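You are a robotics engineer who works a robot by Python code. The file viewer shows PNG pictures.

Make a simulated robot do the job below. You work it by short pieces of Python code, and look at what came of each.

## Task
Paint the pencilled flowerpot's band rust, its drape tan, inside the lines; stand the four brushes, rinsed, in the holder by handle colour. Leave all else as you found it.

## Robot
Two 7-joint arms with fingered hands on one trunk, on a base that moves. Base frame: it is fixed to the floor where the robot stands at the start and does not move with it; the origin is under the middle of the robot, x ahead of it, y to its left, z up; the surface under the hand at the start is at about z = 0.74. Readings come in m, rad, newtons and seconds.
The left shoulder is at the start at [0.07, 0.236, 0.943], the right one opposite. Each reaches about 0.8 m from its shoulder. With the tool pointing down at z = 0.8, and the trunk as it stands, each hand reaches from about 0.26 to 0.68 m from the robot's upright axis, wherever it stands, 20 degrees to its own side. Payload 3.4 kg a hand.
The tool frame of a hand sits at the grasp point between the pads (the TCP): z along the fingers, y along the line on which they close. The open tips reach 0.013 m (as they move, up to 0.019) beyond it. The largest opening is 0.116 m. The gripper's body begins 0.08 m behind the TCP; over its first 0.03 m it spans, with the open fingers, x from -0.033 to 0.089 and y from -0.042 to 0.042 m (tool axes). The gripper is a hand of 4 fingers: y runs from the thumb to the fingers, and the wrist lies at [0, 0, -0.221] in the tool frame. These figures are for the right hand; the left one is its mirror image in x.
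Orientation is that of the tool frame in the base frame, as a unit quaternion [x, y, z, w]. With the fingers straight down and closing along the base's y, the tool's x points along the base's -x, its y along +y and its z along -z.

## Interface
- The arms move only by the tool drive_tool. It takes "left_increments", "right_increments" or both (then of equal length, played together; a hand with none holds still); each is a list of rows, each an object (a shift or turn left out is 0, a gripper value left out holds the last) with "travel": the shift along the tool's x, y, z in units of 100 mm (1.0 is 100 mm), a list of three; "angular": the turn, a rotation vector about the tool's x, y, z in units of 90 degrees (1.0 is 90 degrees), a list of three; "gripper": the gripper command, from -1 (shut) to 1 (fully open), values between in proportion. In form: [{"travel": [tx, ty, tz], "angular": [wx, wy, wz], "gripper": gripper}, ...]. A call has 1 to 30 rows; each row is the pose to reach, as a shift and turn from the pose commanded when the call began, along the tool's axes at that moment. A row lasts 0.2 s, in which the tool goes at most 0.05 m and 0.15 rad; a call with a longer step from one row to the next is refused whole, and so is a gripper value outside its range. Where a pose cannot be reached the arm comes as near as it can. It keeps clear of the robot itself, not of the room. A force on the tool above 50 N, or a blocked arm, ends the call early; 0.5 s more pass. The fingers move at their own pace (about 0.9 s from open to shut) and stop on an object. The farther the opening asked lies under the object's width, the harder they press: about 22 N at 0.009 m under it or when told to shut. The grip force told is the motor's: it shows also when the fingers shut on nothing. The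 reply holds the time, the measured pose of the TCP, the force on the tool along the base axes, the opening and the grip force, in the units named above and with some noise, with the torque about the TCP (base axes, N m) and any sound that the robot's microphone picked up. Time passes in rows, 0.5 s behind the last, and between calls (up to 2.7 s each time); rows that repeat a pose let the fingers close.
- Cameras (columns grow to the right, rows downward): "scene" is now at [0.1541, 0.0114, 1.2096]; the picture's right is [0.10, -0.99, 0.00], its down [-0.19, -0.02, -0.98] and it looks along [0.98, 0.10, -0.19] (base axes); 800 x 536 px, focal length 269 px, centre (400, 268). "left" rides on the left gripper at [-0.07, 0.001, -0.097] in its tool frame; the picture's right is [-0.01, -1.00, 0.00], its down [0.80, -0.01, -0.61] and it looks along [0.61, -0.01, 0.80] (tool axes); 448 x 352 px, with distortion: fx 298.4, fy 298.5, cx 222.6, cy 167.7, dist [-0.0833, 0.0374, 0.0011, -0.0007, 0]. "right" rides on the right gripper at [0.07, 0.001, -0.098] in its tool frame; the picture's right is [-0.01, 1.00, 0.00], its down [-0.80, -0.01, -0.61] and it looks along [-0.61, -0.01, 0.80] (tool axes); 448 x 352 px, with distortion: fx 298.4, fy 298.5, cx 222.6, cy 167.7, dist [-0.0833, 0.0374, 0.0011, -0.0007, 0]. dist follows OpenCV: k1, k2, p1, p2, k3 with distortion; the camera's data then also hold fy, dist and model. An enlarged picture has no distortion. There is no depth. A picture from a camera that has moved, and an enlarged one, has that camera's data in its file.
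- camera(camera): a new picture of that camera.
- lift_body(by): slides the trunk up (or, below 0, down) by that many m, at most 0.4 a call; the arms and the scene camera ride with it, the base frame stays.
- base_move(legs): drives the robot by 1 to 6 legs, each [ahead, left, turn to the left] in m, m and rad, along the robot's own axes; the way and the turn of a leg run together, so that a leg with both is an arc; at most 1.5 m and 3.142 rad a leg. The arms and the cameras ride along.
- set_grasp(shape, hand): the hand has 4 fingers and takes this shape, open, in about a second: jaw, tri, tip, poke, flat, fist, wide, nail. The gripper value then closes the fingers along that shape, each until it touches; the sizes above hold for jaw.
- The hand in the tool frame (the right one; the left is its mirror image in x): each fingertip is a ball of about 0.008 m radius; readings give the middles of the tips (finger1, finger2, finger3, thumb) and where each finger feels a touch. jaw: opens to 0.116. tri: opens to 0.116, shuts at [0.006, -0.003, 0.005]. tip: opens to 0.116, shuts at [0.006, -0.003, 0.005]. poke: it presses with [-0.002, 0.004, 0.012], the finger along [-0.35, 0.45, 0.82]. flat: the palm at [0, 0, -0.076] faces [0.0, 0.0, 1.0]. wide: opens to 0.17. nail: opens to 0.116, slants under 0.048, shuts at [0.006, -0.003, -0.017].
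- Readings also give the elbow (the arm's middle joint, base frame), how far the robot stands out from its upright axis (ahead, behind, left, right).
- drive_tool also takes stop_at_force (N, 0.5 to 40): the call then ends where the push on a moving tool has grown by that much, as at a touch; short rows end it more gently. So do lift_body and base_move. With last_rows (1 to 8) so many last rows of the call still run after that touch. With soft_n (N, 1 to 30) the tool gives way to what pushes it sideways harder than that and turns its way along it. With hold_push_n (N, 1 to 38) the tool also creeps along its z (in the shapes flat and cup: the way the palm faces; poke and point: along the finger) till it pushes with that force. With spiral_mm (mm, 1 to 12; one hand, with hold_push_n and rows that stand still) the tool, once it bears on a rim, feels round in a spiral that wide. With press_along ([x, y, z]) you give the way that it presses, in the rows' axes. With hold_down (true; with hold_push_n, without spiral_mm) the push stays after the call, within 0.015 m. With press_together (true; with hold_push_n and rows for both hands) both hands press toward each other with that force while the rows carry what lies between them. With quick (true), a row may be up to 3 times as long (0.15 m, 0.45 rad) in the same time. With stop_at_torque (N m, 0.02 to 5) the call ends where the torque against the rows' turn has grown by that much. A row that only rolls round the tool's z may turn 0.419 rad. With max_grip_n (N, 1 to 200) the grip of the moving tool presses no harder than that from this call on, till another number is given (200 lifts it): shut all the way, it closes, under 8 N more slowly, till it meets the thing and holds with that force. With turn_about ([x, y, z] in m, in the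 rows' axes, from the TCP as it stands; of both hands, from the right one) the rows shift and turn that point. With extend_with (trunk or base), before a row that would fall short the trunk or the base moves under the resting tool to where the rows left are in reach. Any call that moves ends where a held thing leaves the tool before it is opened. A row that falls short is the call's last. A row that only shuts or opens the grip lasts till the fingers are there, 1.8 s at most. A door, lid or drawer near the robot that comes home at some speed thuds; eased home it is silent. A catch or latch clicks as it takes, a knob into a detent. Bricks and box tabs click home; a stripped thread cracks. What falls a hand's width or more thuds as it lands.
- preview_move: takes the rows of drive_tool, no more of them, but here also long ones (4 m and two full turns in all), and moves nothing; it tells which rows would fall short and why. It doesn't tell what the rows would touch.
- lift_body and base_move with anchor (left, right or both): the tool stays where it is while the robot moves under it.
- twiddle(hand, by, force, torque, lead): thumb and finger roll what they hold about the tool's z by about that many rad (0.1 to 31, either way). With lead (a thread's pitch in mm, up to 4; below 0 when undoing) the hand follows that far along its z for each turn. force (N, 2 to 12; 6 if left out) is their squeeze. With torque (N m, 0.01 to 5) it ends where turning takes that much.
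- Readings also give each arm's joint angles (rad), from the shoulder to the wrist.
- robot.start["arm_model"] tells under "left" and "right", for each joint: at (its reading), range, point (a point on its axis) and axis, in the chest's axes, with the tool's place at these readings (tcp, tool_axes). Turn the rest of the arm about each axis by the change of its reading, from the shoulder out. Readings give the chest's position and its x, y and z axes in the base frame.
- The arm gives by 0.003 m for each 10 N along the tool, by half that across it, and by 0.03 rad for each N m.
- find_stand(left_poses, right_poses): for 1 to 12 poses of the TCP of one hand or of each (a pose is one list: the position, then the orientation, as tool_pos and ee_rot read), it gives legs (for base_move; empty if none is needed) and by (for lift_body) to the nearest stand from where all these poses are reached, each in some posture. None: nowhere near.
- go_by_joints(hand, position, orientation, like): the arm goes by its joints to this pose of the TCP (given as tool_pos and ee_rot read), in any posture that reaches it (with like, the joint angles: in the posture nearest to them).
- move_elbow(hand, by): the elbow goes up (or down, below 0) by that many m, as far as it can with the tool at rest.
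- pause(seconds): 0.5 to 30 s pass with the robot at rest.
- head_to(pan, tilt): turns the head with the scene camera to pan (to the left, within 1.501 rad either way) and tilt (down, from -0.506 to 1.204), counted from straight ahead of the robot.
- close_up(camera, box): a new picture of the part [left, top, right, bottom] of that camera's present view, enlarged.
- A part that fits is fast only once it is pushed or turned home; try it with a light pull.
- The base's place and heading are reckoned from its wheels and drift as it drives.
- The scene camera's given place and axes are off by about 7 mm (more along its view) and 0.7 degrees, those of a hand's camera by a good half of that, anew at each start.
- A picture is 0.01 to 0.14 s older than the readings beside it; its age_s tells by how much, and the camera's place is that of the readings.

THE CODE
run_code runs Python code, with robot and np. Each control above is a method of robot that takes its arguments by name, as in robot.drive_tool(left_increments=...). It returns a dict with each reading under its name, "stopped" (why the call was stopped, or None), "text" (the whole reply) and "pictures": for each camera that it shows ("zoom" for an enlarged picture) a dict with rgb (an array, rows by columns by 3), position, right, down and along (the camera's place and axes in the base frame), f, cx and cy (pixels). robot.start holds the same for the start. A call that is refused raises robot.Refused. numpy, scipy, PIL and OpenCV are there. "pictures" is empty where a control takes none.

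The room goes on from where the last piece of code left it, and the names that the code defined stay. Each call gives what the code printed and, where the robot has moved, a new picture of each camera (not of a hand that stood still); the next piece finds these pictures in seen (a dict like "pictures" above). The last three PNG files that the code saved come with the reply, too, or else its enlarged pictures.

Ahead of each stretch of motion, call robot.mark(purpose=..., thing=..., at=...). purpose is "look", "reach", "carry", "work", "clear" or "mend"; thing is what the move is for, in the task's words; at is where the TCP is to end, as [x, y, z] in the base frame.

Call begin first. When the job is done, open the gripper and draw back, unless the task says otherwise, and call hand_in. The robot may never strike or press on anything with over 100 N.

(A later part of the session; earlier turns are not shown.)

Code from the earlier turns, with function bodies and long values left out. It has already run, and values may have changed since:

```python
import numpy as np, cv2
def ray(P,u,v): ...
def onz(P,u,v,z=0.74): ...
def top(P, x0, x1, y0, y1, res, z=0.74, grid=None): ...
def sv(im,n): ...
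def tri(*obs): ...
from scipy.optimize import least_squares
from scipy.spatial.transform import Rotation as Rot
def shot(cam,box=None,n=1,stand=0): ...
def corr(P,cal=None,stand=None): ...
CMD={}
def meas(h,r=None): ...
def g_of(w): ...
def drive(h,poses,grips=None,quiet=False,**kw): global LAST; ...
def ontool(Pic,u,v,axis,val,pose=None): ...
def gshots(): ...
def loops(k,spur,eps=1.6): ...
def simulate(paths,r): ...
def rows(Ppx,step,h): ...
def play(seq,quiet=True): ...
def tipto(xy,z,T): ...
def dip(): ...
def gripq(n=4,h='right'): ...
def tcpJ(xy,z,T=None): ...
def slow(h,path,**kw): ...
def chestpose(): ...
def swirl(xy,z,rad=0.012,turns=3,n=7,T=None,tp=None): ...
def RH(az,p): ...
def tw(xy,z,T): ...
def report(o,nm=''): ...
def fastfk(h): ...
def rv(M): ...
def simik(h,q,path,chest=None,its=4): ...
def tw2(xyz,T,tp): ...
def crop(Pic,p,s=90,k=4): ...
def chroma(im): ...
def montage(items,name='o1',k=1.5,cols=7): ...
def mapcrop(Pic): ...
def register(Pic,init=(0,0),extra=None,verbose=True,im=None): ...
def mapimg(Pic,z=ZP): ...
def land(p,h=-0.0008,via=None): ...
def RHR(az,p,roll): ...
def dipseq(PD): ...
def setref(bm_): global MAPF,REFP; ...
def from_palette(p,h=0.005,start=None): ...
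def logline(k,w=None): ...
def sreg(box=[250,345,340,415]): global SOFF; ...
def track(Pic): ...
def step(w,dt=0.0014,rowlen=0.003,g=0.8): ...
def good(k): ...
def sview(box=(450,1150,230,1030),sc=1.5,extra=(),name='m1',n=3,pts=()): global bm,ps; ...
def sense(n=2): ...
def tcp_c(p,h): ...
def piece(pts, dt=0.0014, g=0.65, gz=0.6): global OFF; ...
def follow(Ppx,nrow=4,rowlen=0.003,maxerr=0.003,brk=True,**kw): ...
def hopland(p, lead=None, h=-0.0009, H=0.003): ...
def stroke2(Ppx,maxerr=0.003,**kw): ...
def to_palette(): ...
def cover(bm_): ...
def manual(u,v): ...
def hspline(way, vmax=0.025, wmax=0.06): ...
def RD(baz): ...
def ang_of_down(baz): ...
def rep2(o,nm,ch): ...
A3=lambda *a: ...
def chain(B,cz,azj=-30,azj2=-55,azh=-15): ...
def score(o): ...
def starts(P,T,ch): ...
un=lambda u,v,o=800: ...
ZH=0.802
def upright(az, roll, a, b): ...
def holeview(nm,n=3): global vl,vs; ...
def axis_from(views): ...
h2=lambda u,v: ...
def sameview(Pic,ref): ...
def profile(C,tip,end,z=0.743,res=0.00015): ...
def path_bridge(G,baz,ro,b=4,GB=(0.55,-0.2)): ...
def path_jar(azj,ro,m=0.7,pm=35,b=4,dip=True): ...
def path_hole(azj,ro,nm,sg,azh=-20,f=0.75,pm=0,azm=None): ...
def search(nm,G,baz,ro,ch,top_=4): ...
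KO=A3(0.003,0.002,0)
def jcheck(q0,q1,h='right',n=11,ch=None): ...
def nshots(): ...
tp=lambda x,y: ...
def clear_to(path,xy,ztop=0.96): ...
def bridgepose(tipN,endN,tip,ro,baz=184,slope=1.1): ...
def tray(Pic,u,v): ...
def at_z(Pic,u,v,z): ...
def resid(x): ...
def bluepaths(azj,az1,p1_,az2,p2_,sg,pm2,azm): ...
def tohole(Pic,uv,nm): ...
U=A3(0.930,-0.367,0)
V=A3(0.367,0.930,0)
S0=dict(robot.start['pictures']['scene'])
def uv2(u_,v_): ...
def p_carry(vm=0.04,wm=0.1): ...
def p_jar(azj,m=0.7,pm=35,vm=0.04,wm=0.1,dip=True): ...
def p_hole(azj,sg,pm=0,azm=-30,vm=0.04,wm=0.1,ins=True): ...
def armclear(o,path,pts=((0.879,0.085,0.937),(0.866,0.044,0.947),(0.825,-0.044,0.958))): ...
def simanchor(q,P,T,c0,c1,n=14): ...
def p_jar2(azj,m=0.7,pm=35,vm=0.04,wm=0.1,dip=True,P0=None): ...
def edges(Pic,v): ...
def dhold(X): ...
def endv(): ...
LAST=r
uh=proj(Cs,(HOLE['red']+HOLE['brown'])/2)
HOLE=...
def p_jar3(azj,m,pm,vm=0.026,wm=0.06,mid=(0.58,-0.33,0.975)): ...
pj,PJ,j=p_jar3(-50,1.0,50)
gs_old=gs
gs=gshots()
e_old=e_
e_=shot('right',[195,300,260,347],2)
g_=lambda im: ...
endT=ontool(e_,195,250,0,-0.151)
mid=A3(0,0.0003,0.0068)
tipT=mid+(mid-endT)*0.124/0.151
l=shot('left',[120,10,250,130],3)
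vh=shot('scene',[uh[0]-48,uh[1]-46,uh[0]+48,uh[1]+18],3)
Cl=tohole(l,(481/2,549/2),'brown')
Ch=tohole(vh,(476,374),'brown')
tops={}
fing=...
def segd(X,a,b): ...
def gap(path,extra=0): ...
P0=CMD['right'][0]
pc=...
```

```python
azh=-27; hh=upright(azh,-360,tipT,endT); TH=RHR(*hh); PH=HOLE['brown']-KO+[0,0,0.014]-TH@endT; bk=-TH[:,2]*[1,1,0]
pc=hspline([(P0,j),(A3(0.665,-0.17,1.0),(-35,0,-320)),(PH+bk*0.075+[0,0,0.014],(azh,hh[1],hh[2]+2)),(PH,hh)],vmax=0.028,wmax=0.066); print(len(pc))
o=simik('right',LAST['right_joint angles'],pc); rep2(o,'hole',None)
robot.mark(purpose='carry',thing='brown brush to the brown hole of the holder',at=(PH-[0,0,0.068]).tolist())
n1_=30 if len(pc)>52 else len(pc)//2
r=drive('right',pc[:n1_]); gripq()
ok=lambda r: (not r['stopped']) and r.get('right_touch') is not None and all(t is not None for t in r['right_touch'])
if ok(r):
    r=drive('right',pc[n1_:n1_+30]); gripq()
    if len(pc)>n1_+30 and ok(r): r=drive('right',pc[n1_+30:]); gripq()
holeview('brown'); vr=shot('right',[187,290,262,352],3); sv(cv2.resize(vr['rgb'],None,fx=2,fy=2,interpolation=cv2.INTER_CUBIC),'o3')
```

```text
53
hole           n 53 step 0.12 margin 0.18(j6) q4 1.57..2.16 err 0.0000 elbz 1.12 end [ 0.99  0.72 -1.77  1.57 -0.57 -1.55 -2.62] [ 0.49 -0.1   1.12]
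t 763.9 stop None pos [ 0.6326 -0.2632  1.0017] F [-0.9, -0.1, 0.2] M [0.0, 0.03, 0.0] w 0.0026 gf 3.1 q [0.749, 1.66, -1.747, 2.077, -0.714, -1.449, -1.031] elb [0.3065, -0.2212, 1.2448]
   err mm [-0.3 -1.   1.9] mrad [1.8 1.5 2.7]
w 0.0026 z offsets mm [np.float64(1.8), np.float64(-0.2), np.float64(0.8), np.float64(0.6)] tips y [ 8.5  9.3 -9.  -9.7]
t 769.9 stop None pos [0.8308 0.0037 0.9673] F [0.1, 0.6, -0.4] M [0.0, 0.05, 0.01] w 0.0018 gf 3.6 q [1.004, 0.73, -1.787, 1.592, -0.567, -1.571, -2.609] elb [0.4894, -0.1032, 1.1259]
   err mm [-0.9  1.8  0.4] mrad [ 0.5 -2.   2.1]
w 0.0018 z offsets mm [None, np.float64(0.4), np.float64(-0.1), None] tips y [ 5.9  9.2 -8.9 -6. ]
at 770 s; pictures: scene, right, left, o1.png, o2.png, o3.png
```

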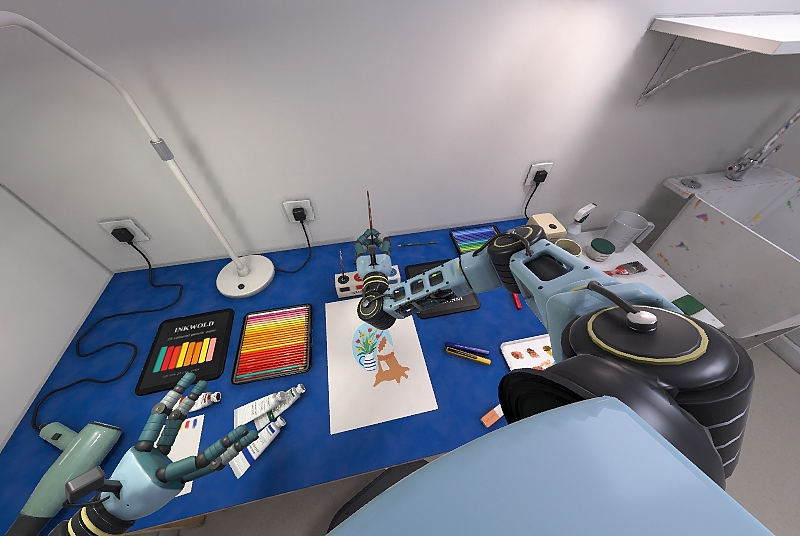

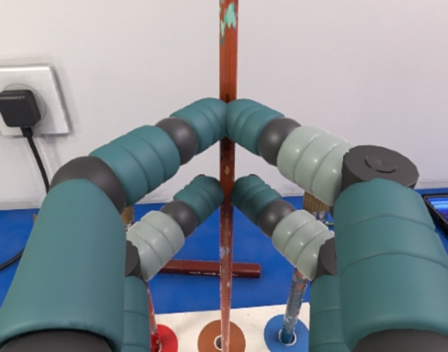

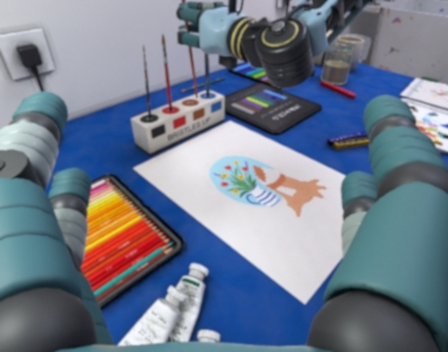

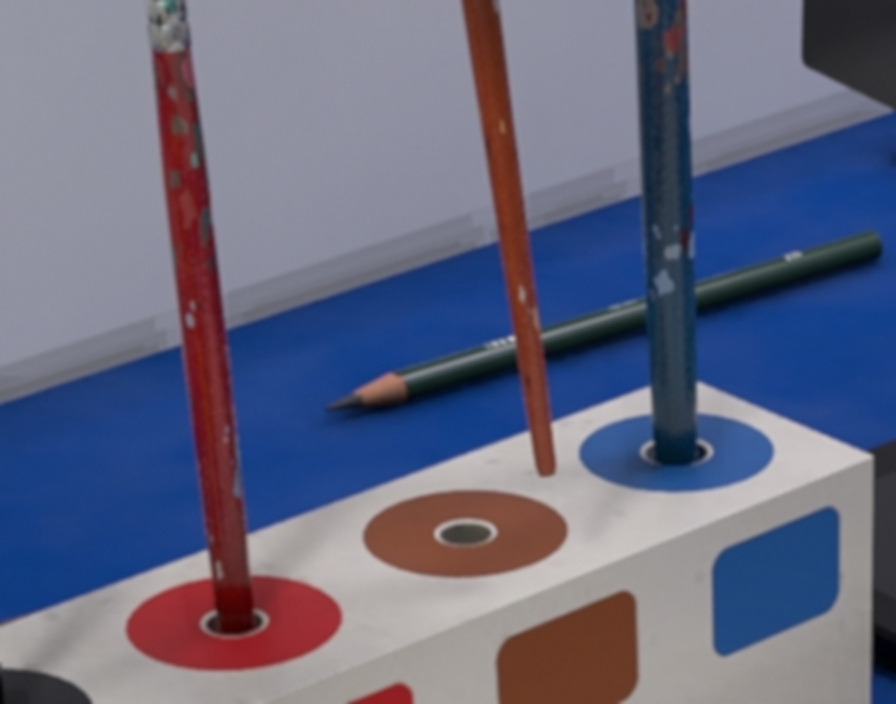

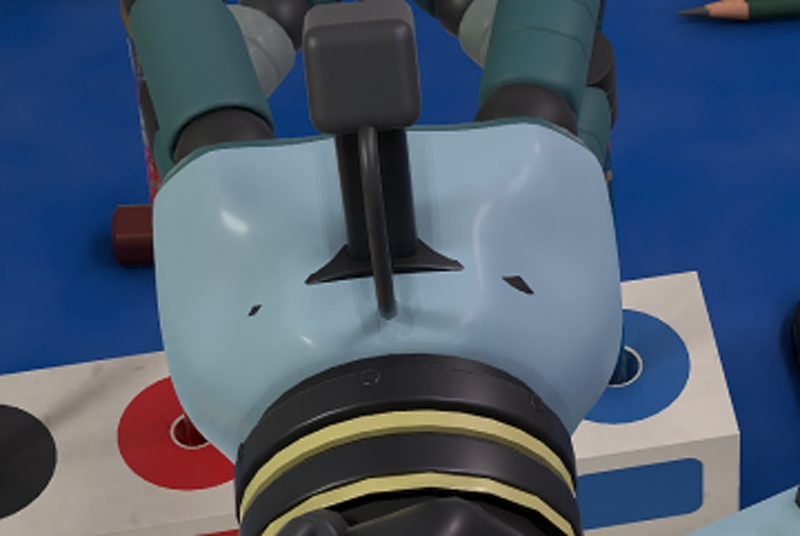

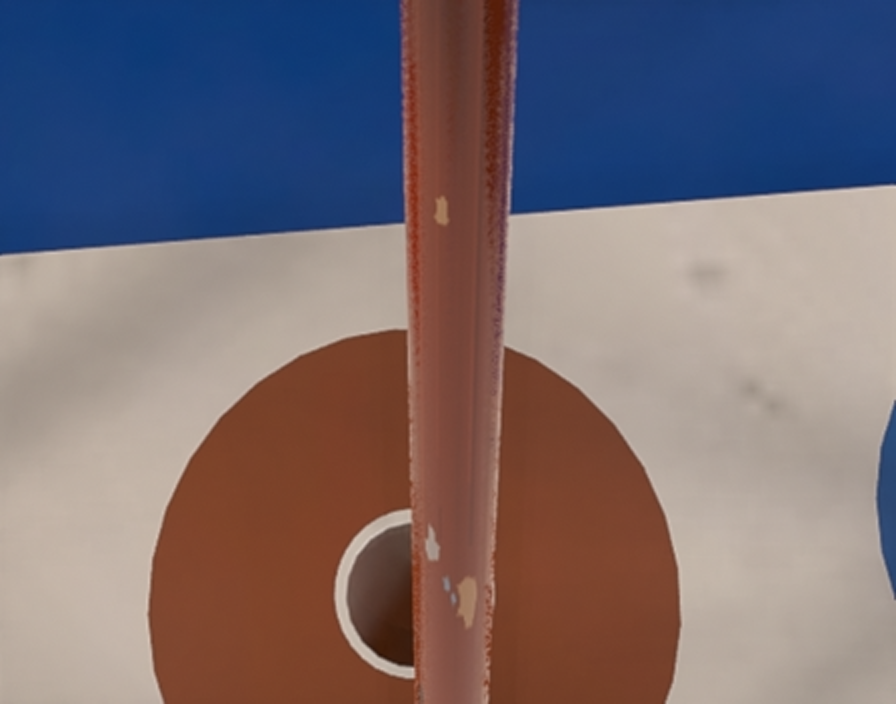

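```python
l2=shot('left',[150,0,240,75],3); sv(cv2.resize(l2['rgb'],None,fx=2,fy=2,interpolation=cv2.INTER_CUBIC),'o1')
gs=gshots(); sv(np.vstack([x['rgb'] for x in gs[:2]]),'o2')
Cl=tohole(vl,(465.5/2,533/2),'brown'); Cr=tohole(vr,(414/2,594/2),'brown')
ax=axis_from([(Cl,(545/2,465/2),(480/2,10/2)),(Cr,(453/2,690/2),(460/2,10/2))])
for z in (0.802,0.817,0.85,0.90,0.948): print(z,((ax(z)-HOLE['brown'][:2])*1000).round(1))
o_,d_=ray(Cl,546/2,474/2)
zs=np.linspace(0.80,0.83,301); dd=[np.linalg.norm(np.cross(np.r_[ax(z),z]-o_,d_)) for z in zs]; ze=zs[np.argmin(dd)]; Eact=np.r_[ax(ze),ze]; print('end',Eact,min(dd))
P,T=meas('right'); off=Cr['position']-corr(vr)['position']
print('end tool',T.T@(Eact-off-P),'at pair2',T.T@(np.r_[ax(0.948),0.948]-off-P),LAST['right_touch'])
```

```text
off [ 5.1 -6.   0. ]
off [ 2.6 -0.2  0. ]
0.802 [-23.1   9.3]
0.817 [-21.    8.4]
0.85 [-16.4   6.3]
0.9 [-9.3  3.2]
0.948 [-2.6  0.1]
end [0.82006269 0.00870873 0.82      ] 5.0369181926973633e-05
end tool [-0.14635519 -0.00126207 -0.02192224] at pair2 [-1.95641635e-02  4.64904926e-05  4.46494116e-03] [None, [-0.0179, 0.0031, 0.0047], [-0.0195, -0.0033, 0.0048], None]
at 770 s; pictures: o1.png, o2.png
```

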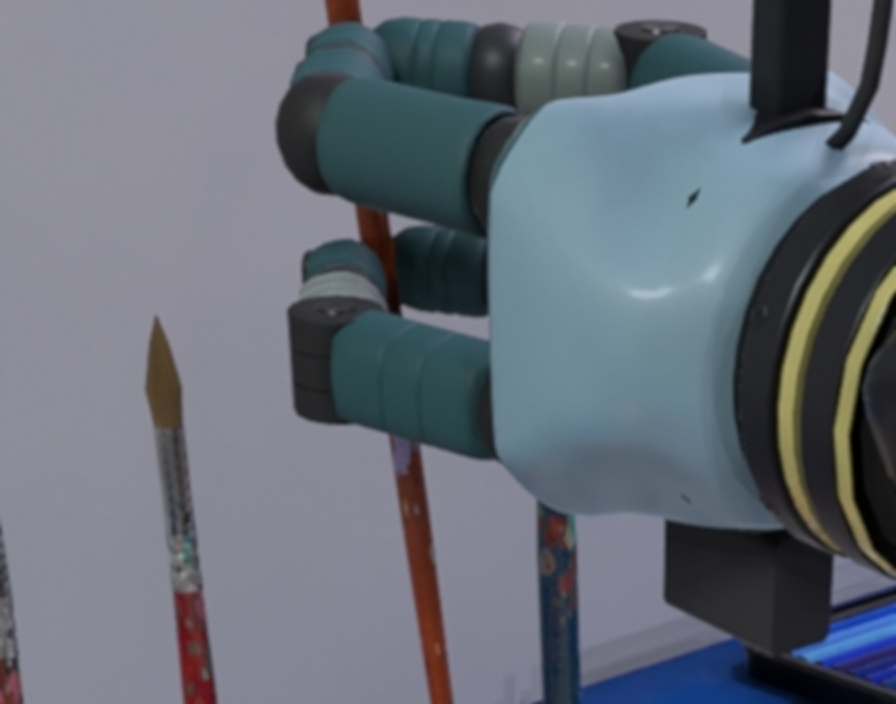

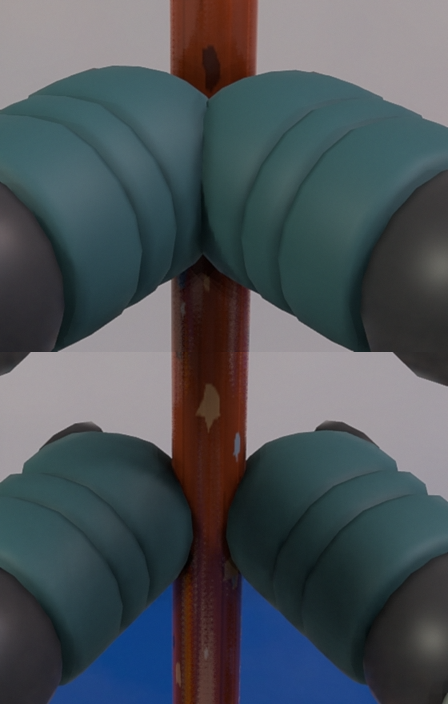

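```python
e2=T.T@(Eact-off-P); p2_=A3(-0.0196,0.0,0.0045)
hh2=upright(azh,-360,p2_,e2); TH2=RHR(*hh2); Pc_,Tc_=CMD['right']; bias=Pc_-P; print(np.round(hh2,1),bias)
PH2=HOLE['brown']-off+[0,0,0.007]-TH2@e2+bias*0.7
pv0=Pc_+Tc_@p2_; pv1=PH2+TH2@p2_; dR=Rot.from_matrix(Tc_.T@TH2).as_rotvec(); path=[]
for f_ in (0.08,0.26,0.5,0.74,0.92,1.0):
    T_=Tc_@Rot.from_rotvec(dR*f_).as_matrix(); path.append((pv0+(pv1-pv0)*f_-T_@p2_,T_))
ins=[(PH2-[0,0,z],TH2) for z in np.linspace(0,0.062,8)]
o=simik('right',LAST['right_joint angles'],path+ins); rep2(o,'ins',None); print(gap(path),gap(ins))
if max(x[2] for x in o)<0.001:
    r=drive('right',path); gripq()
    holeview('brown'); vr=shot('right',[187,290,262,352],3); sv(cv2.resize(vr['rgb'],None,fx=2,fy=2,interpolation=cv2.INTER_CUBIC),'o2')
    vs=shot('scene',[uh[0]-48,uh[1]-46,uh[0]+48,uh[1]+18],3); sv(vs['rgb'],'o3')
```

```text
[ -27.   -11.8 -360.6] [ 0.00094266 -0.00181987 -0.00042768]
ins            n 14 step 0.05 margin 0.38(j6) q4 1.06..1.56 err 0.0000 elbz 1.07 end [ 0.84  0.46 -1.84  1.06 -0.71 -1.58 -2.34] [ 0.49 -0.04  1.07]
{'black': (np.float64(0.0353), np.float64(0.082)), 'red': (np.float64(0.0105), np.float64(0.0381)), 'blue': (np.float64(0.0066), np.float64(0.0333))} {'black': (np.float64(0.0353), np.float64(0.082)), 'red': (np.float64(0.0094), np.float64(0.0381)), 'blue': (np.float64(0.0066), np.float64(0.0344))}
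t 771.4 stop None pos [0.8292 0.0039 0.9572] F [0.0, -0.3, 0.1] M [0.0, -0.02, 0.01] w 0.0018 gf 3.1 q [0.948, 0.632, -1.824, 1.405, -0.702, -1.637, -2.499] elb [0.4914, -0.0832, 1.105]
   err mm [-2.1  0.5  0.7] mrad [-3.1  1.2 -0.4]
w 0.0018 z offsets mm [None, np.float64(0.7), np.float64(0.3), None] tips y [ 5.9  9.2 -8.9 -6. ]
at 771 s; pictures: scene, right, o1.png, o2.png, o3.png
```

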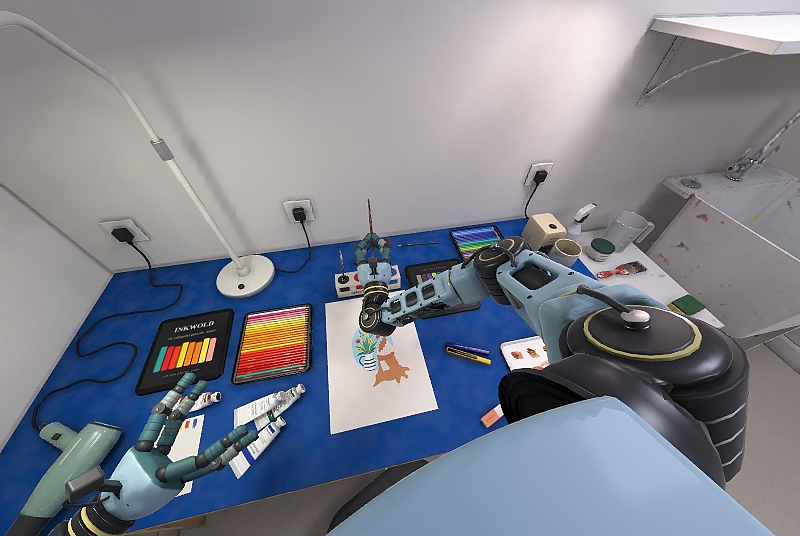

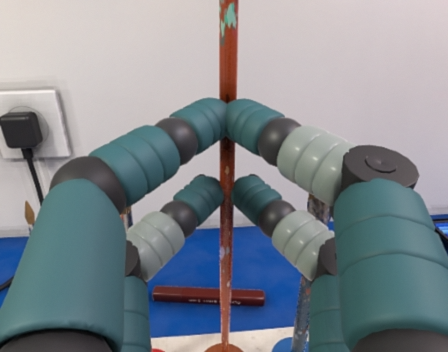

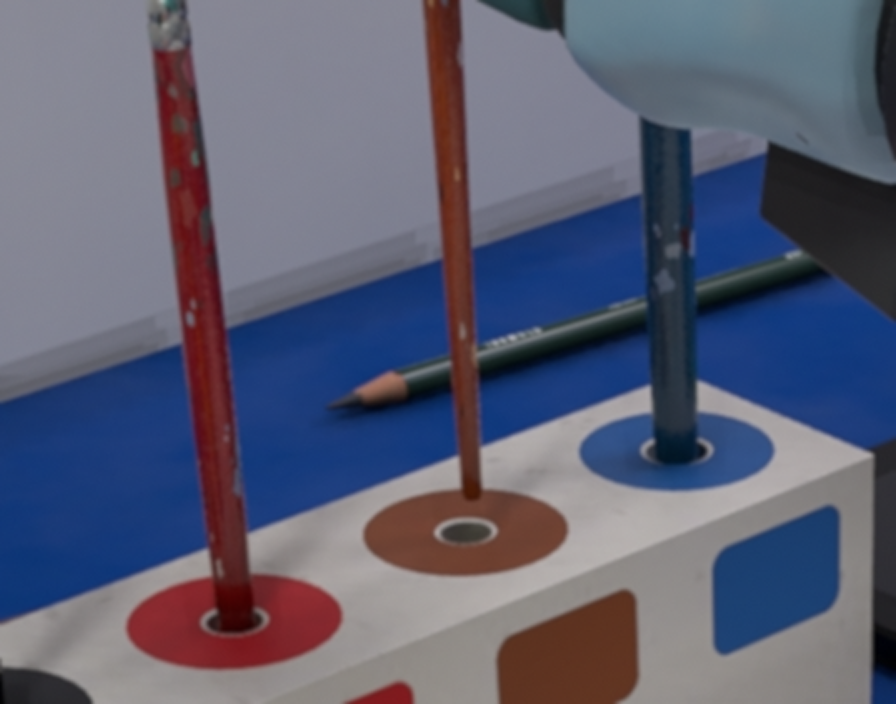

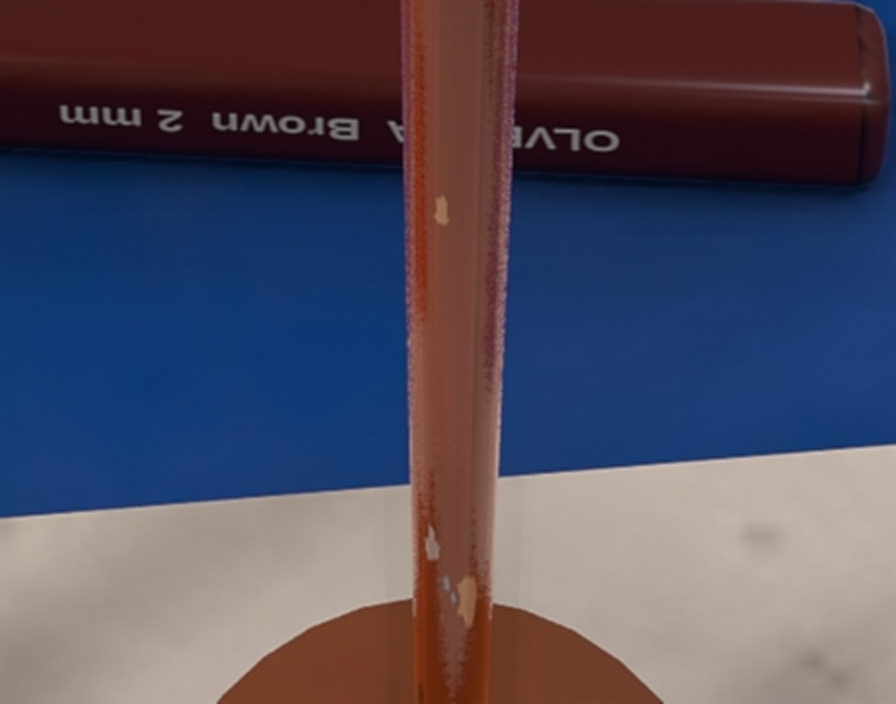

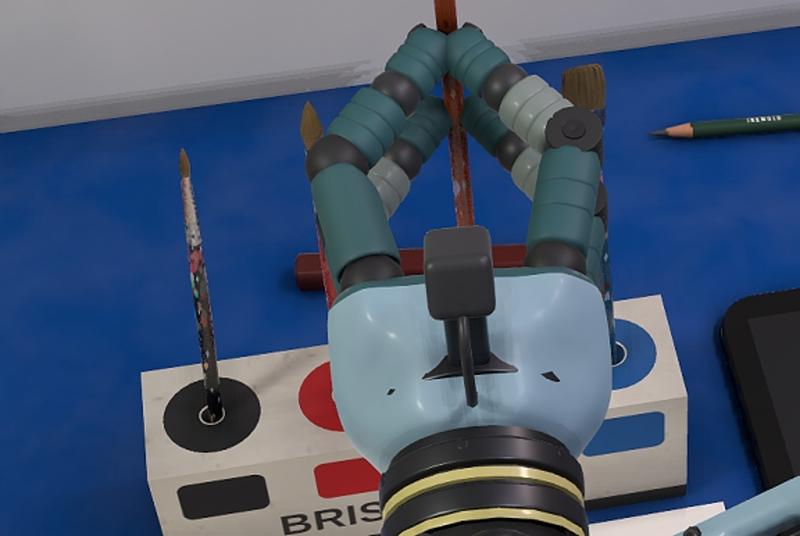

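```python
Cl=tohole(vl,(465.5/2,531.5/2),'brown')
Cr=corr(vr); dpts=np.array([onz(Cr,a/2,b/2,ZH) for a,b in ((216,703),(270,655),(330,620),(400,600),(492,603),(560,626),(620,665),(664,703))])
rad=np.linalg.norm(onz(Cl,363/2,535/2,ZH)-onz(Cl,568/2,529/2,ZH))/2
c_=least_squares(lambda c:np.linalg.norm(dpts[:,:2]-c,axis=1)-rad,HOLE['brown'][:2]-off[:2]).x; print(rad,'off',HOLE['brown'][:2]-c_,np.linalg.norm(dpts[:,:2]-c_,axis=1))
Cr['position']=Cr['position']+np.r_[HOLE['brown'][:2]-c_,0]
ax=axis_from([(Cl,(471/2,490/2),(442/2,10/2)),(Cr,(452.5/2,690/2),(459.5/2,10/2))])
for z in (0.802,0.81,0.85,0.90,0.938): print(z,((ax(z)-HOLE['brown'][:2])*1000).round(1))
o_,d_=ray(Cl,471/2,498/2); dd=[np.linalg.norm(np.cross(np.r_[ax(z),z]-o_,d_)) for z in zs]; ze=zs[np.argmin(dd)]; print('end z',ze)
d=np.r_[HOLE['brown'][:2]-ax(ze),0]; print(d*1000)
if np.linalg.norm(d)<0.004:
    Pc_,Tc_=CMD['right']; dz=ze-ZH+0.006
    r=drive('right',[(Pc_+d*f_-[0,0,dz*g2],Tc_) for f_,g2 in ((0.7,0.05),(1,0.2),(1,0.45),(1,0.75),(1,1))],stop_at_force=2.5); gripq(); holeview('brown')
```

```text
off [ 4.9 -5.8  0. ]
0.01762705233973414 off [ 0.00265016 -0.00187316] [0.01774911 0.01757378 0.01760386 0.01764437 0.01760572 0.01757201
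 0.01753416 0.01781188]
0.802 [-1.7  0.2]
0.81 [-1.7  0.2]
0.85 [-1.7  0.3]
0.9 [-1.7  0.3]
0.938 [-1.7  0.3]
end z 0.8086
[ 1.70824914 -0.24231007  0.        ]
t 772.9 stop None pos [0.8301 0.0041 0.9435] F [-0.6, -0.6, -0.2] M [0.02, 0.0, 0.02] w 0.0018 gf 3.0 q [0.927, 0.602, -1.826, 1.344, -0.707, -1.625, -2.47] elb [0.4907, -0.0771, 1.1026]
   err mm [-2.9  0.9 -0.4] mrad [-2.7  2.7 -0.1]
w 0.0018 z offsets mm [None, np.float64(1.3), np.float64(-0.2), None] tips y [ 5.9  9.2 -8.9 -6. ]
at 773 s; pictures: scene, right, o1.png, o2.png
```

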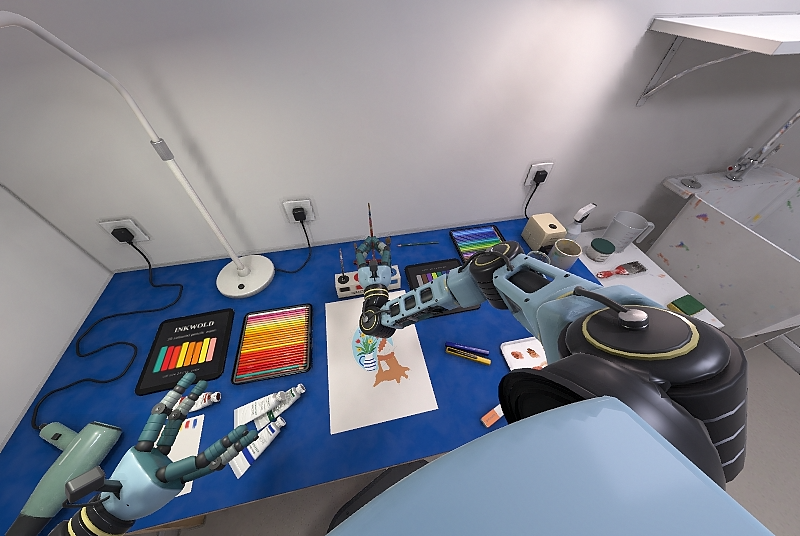

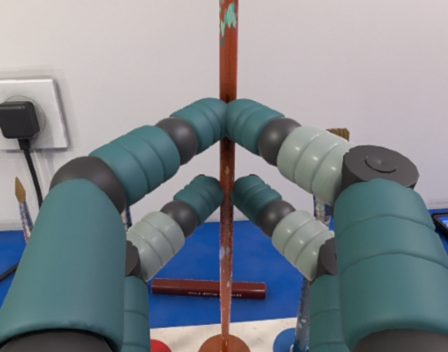

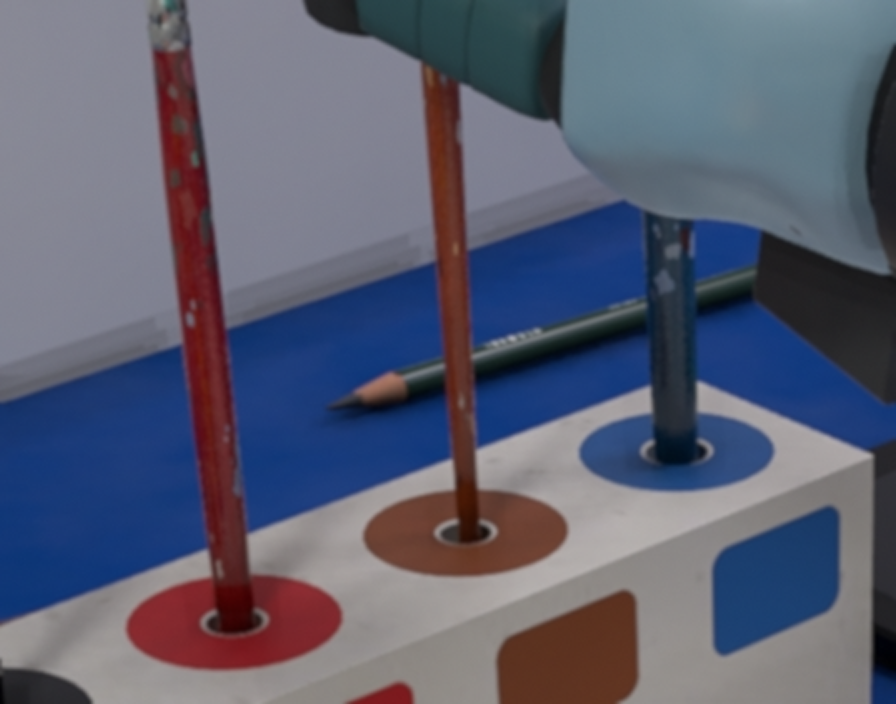

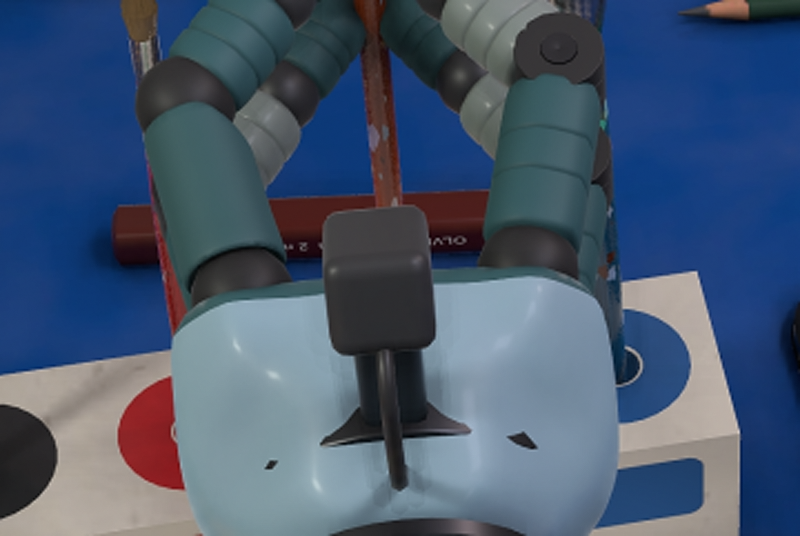

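```python
Pc_,Tc_=CMD['right']; zz=np.r_[0.002,0.006,np.arange(0.0108,0.044,0.0048),0.0465]
r=drive('right',[(Pc_+A3(0.0008,-0.0003,0)*min(1,(i+1)/3)-[0,0,z],Tc_) for i,z in enumerate(zz)],stop_at_force=2.5); gripq(); holeview('brown')
l2=shot('left',[120,10,250,130],2); sv(cv2.resize(l2['rgb'],None,fx=2,fy=2,interpolation=cv2.INTER_CUBIC),'o2')
```

```text
t 775.5 stop None pos [0.8332 0.0032 0.8973] F [-0.1, -0.5, -0.2] M [0.04, 0.0, 0.0] w 0.0018 gf 3.3 q [0.85, 0.466, -1.85, 1.077, -0.707, -1.581, -2.34] elb [0.4919, -0.0406, 1.0767]
   err mm [-0.6  0.3 -0.1] mrad [-5.3 -1.1  0.9]
w 0.0018 z offsets mm [None, np.float64(0.9), np.float64(0.1), None] tips y [ 5.9  9.2 -8.9 -6. ]
at 776 s; pictures: scene, right, o1.png, o2.png
```

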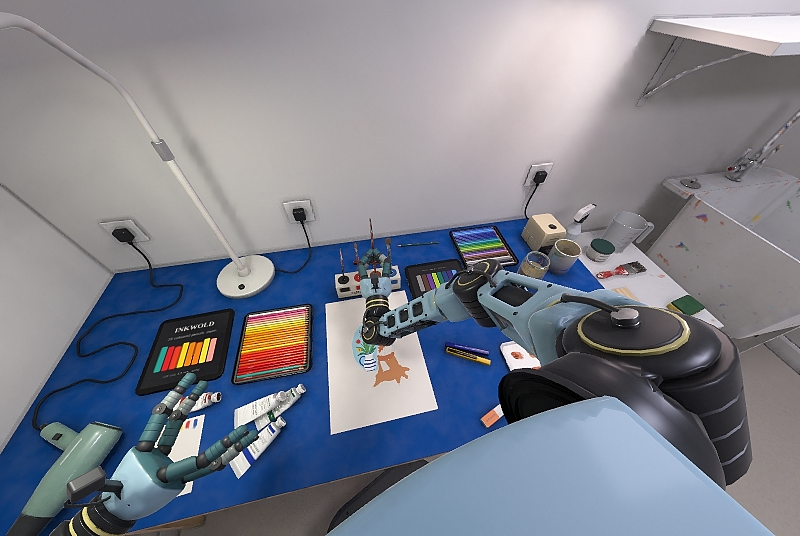

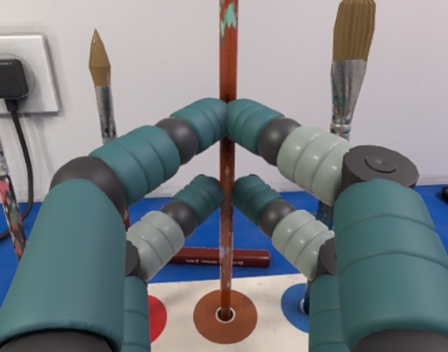

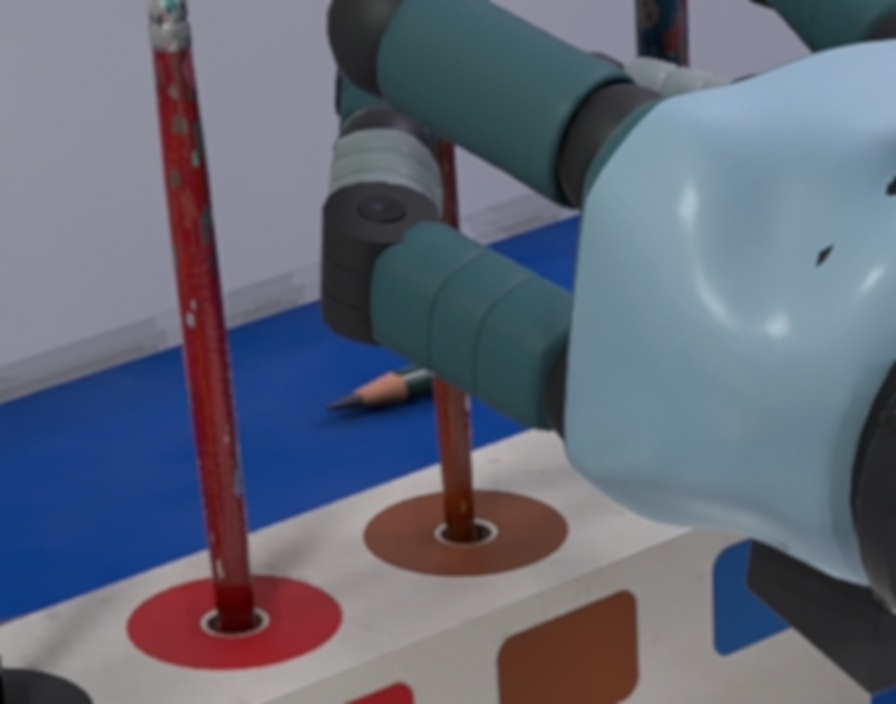

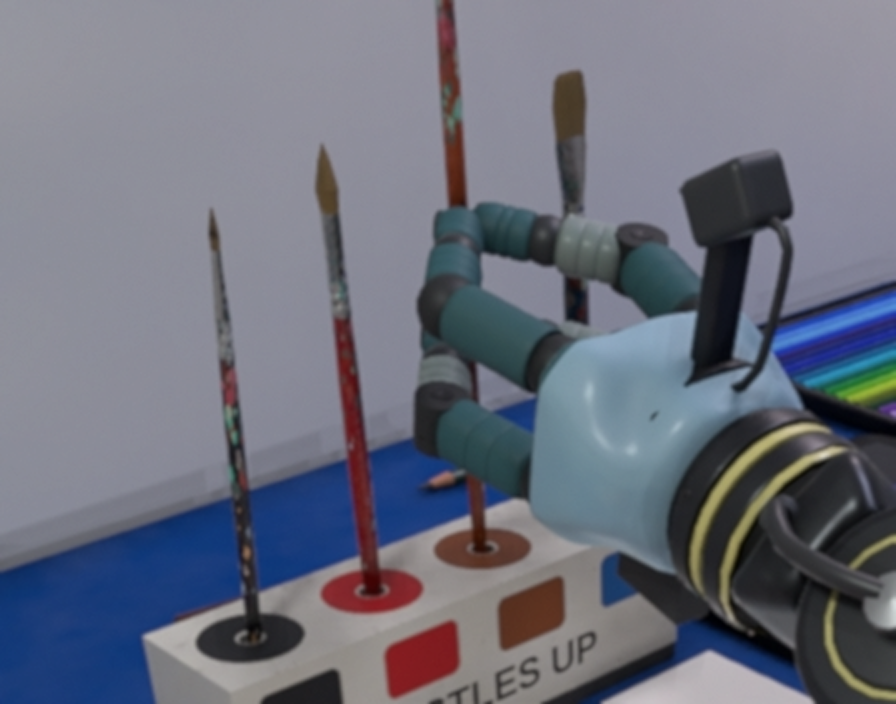

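```python
Pc_,Tc_=CMD['right']; bk=-Tc_[:,2]*[1,1,0]; bk/=np.linalg.norm(bk); Pe=A3(0.68,-0.15,0.99)
robot.mark(purpose='clear',thing='brown brush in the holder',at=Pe.tolist())
out=hspline([(Pc_,hh2),(Pc_+bk*0.07+[0,0,0.012],(azh,-9,hh2[2])),(A3(0.715,-0.03,0.955),(-25,-2,-355)),(Pe,(-25,5,-350))],vmax=0.025,wmax=0.08)
path=[(Pc_,Tc_)]*3+out; o=simik('right',LAST['right_joint angles'],path); rep2(o,'out',None)
ub=[(P_-Pc_)@bk for P_,T_ in path]; gr=[g_of(0.016) if (i<3 or np.linalg.norm((path[i][0]-Pc_)[:2])<0.11) else 1.0 for i in range(len(path))]
print(len(path),np.round(gr,1),gap(path,0.006))
r=drive('right',path,grips=gr)
vh=shot('scene',[uh[0]-60,uh[1]-62,uh[0]+60,uh[1]+18],3); sv(vh['rgb'],'o1')
l2=shot('left',[115,-0,265,150],3); sv(cv2.resize(l2['rgb'],None,fx=2,fy=2,interpolation=cv2.INTER_CUBIC),'o2')
```

```text
out            n 17 step 0.16 margin 0.21(j6) q4 1.07..2.18 err 0.0000 elbz 1.08 end [ 0.98  1.52 -1.92  2.17 -0.75 -1.36 -2.26] [ 0.33 -0.22  1.22]
17 [-0.7 -0.7 -0.7 -0.7 -0.7 -0.7 -0.7 -0.7 -0.7  1.   1.   1.   1.   1.
  1.   1.   1. ] {'black': (np.float64(0.0315), np.float64(0.0796)), 'red': (np.float64(0.003), np.float64(0.0349)), 'blue': (np.float64(0.0044), np.float64(0.035))}
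t 780.0 stop None pos [ 0.6793 -0.1496  0.9889] F [0.0, -0.1, 0.0] M [0.0, 0.0, 0.0] w 0.116 gf 0.0 q [0.953, 1.529, -1.909, 2.171, -0.768, -1.36, -2.251] elb [0.3298, -0.2158, 1.2224]
   err mm [-0.7  0.4 -1.1] mrad [-5.3 -1.   2.8]
at 780 s; pictures: scene, right, left, o1.png, o2.png
```

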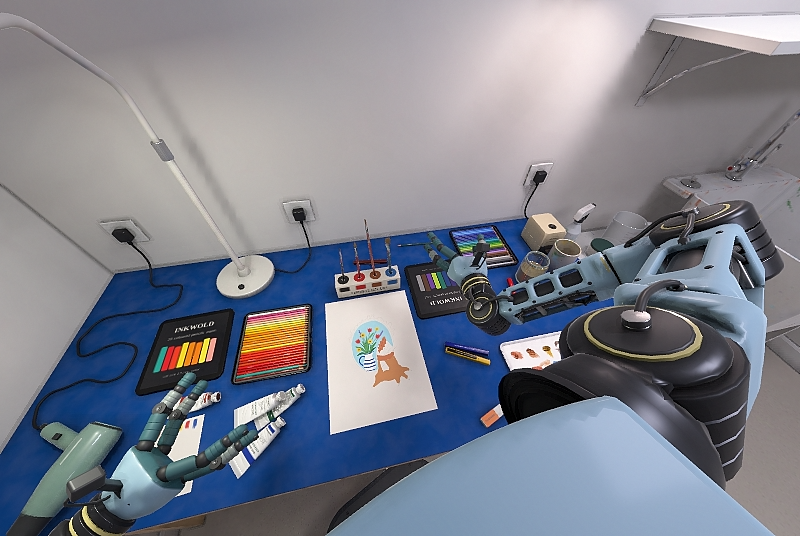

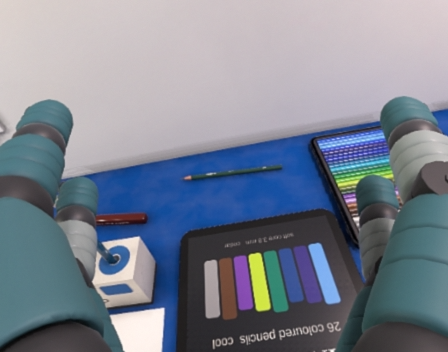

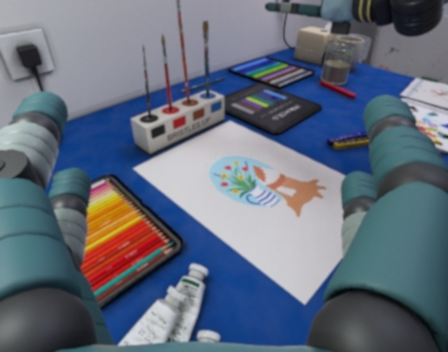

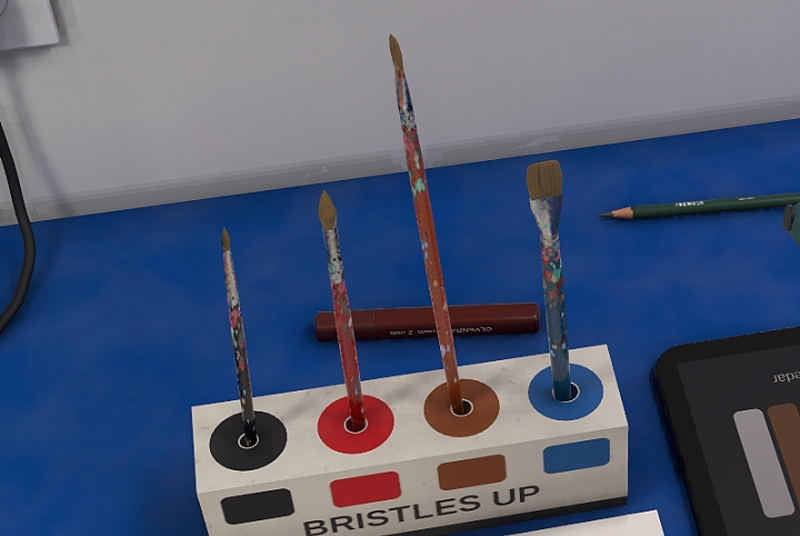

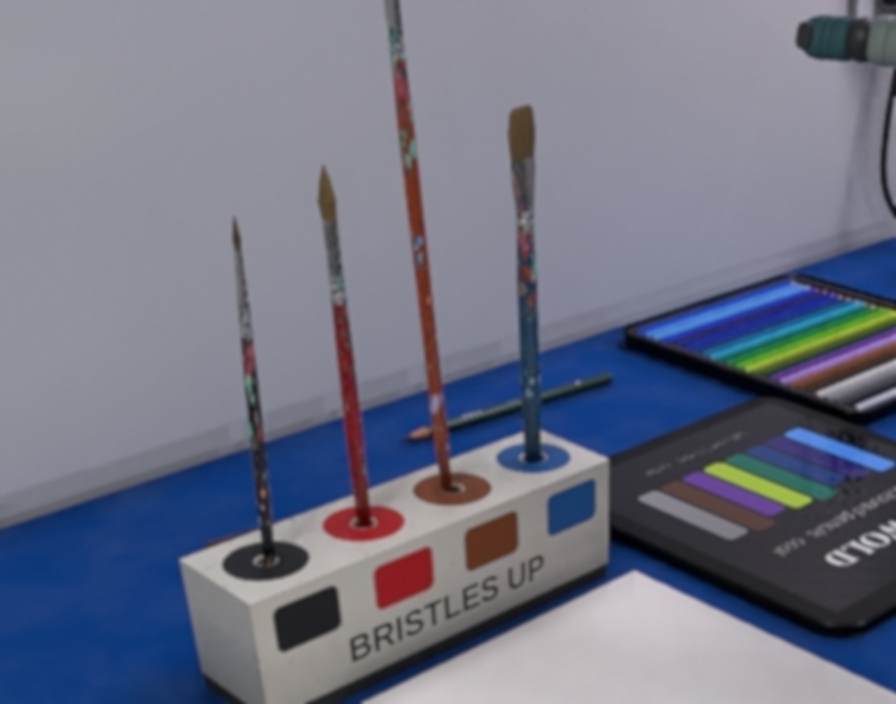

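```python
v1=shot('scene',[345,322,430,396],4); sv(v1['rgb'],'o1')
v2=shot('scene',[310,220,620,440],3); sv(cv2.resize(v2['rgb'],None,fx=1.5,fy=1.5,interpolation=cv2.INTER_CUBIC),'o2')
sN=corr(shot('scene',None,3)); a_=top(corr(S0),0.25,1.3,-0.7,0.9,0.0022); b_=top(sN,0.25,1.3,-0.7,0.9,0.0022); sv(np.vstack([a_,b_]),'o3')
```

```text
at 780 s; pictures: o1.png, o2.png, o3.png
```

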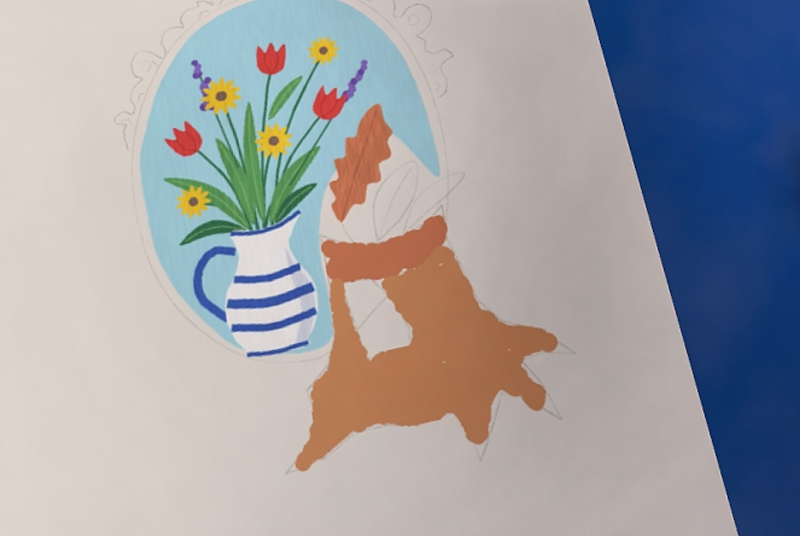

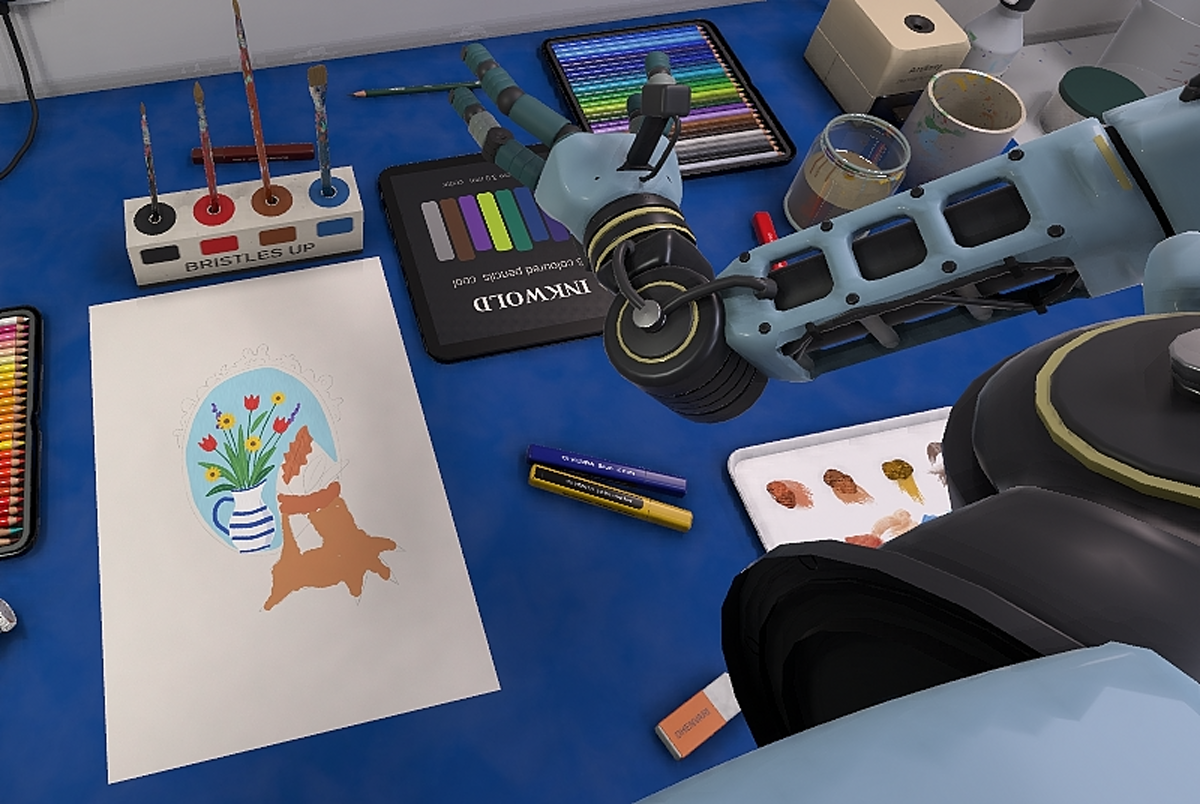

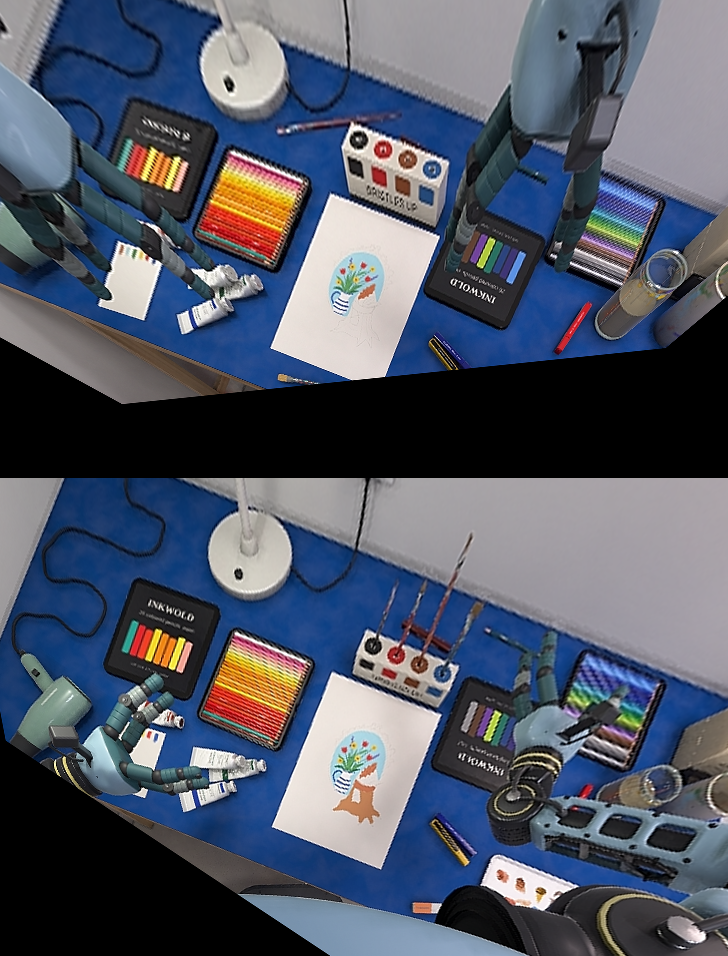

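Request:
hand_in()

```text
Handed in.
```

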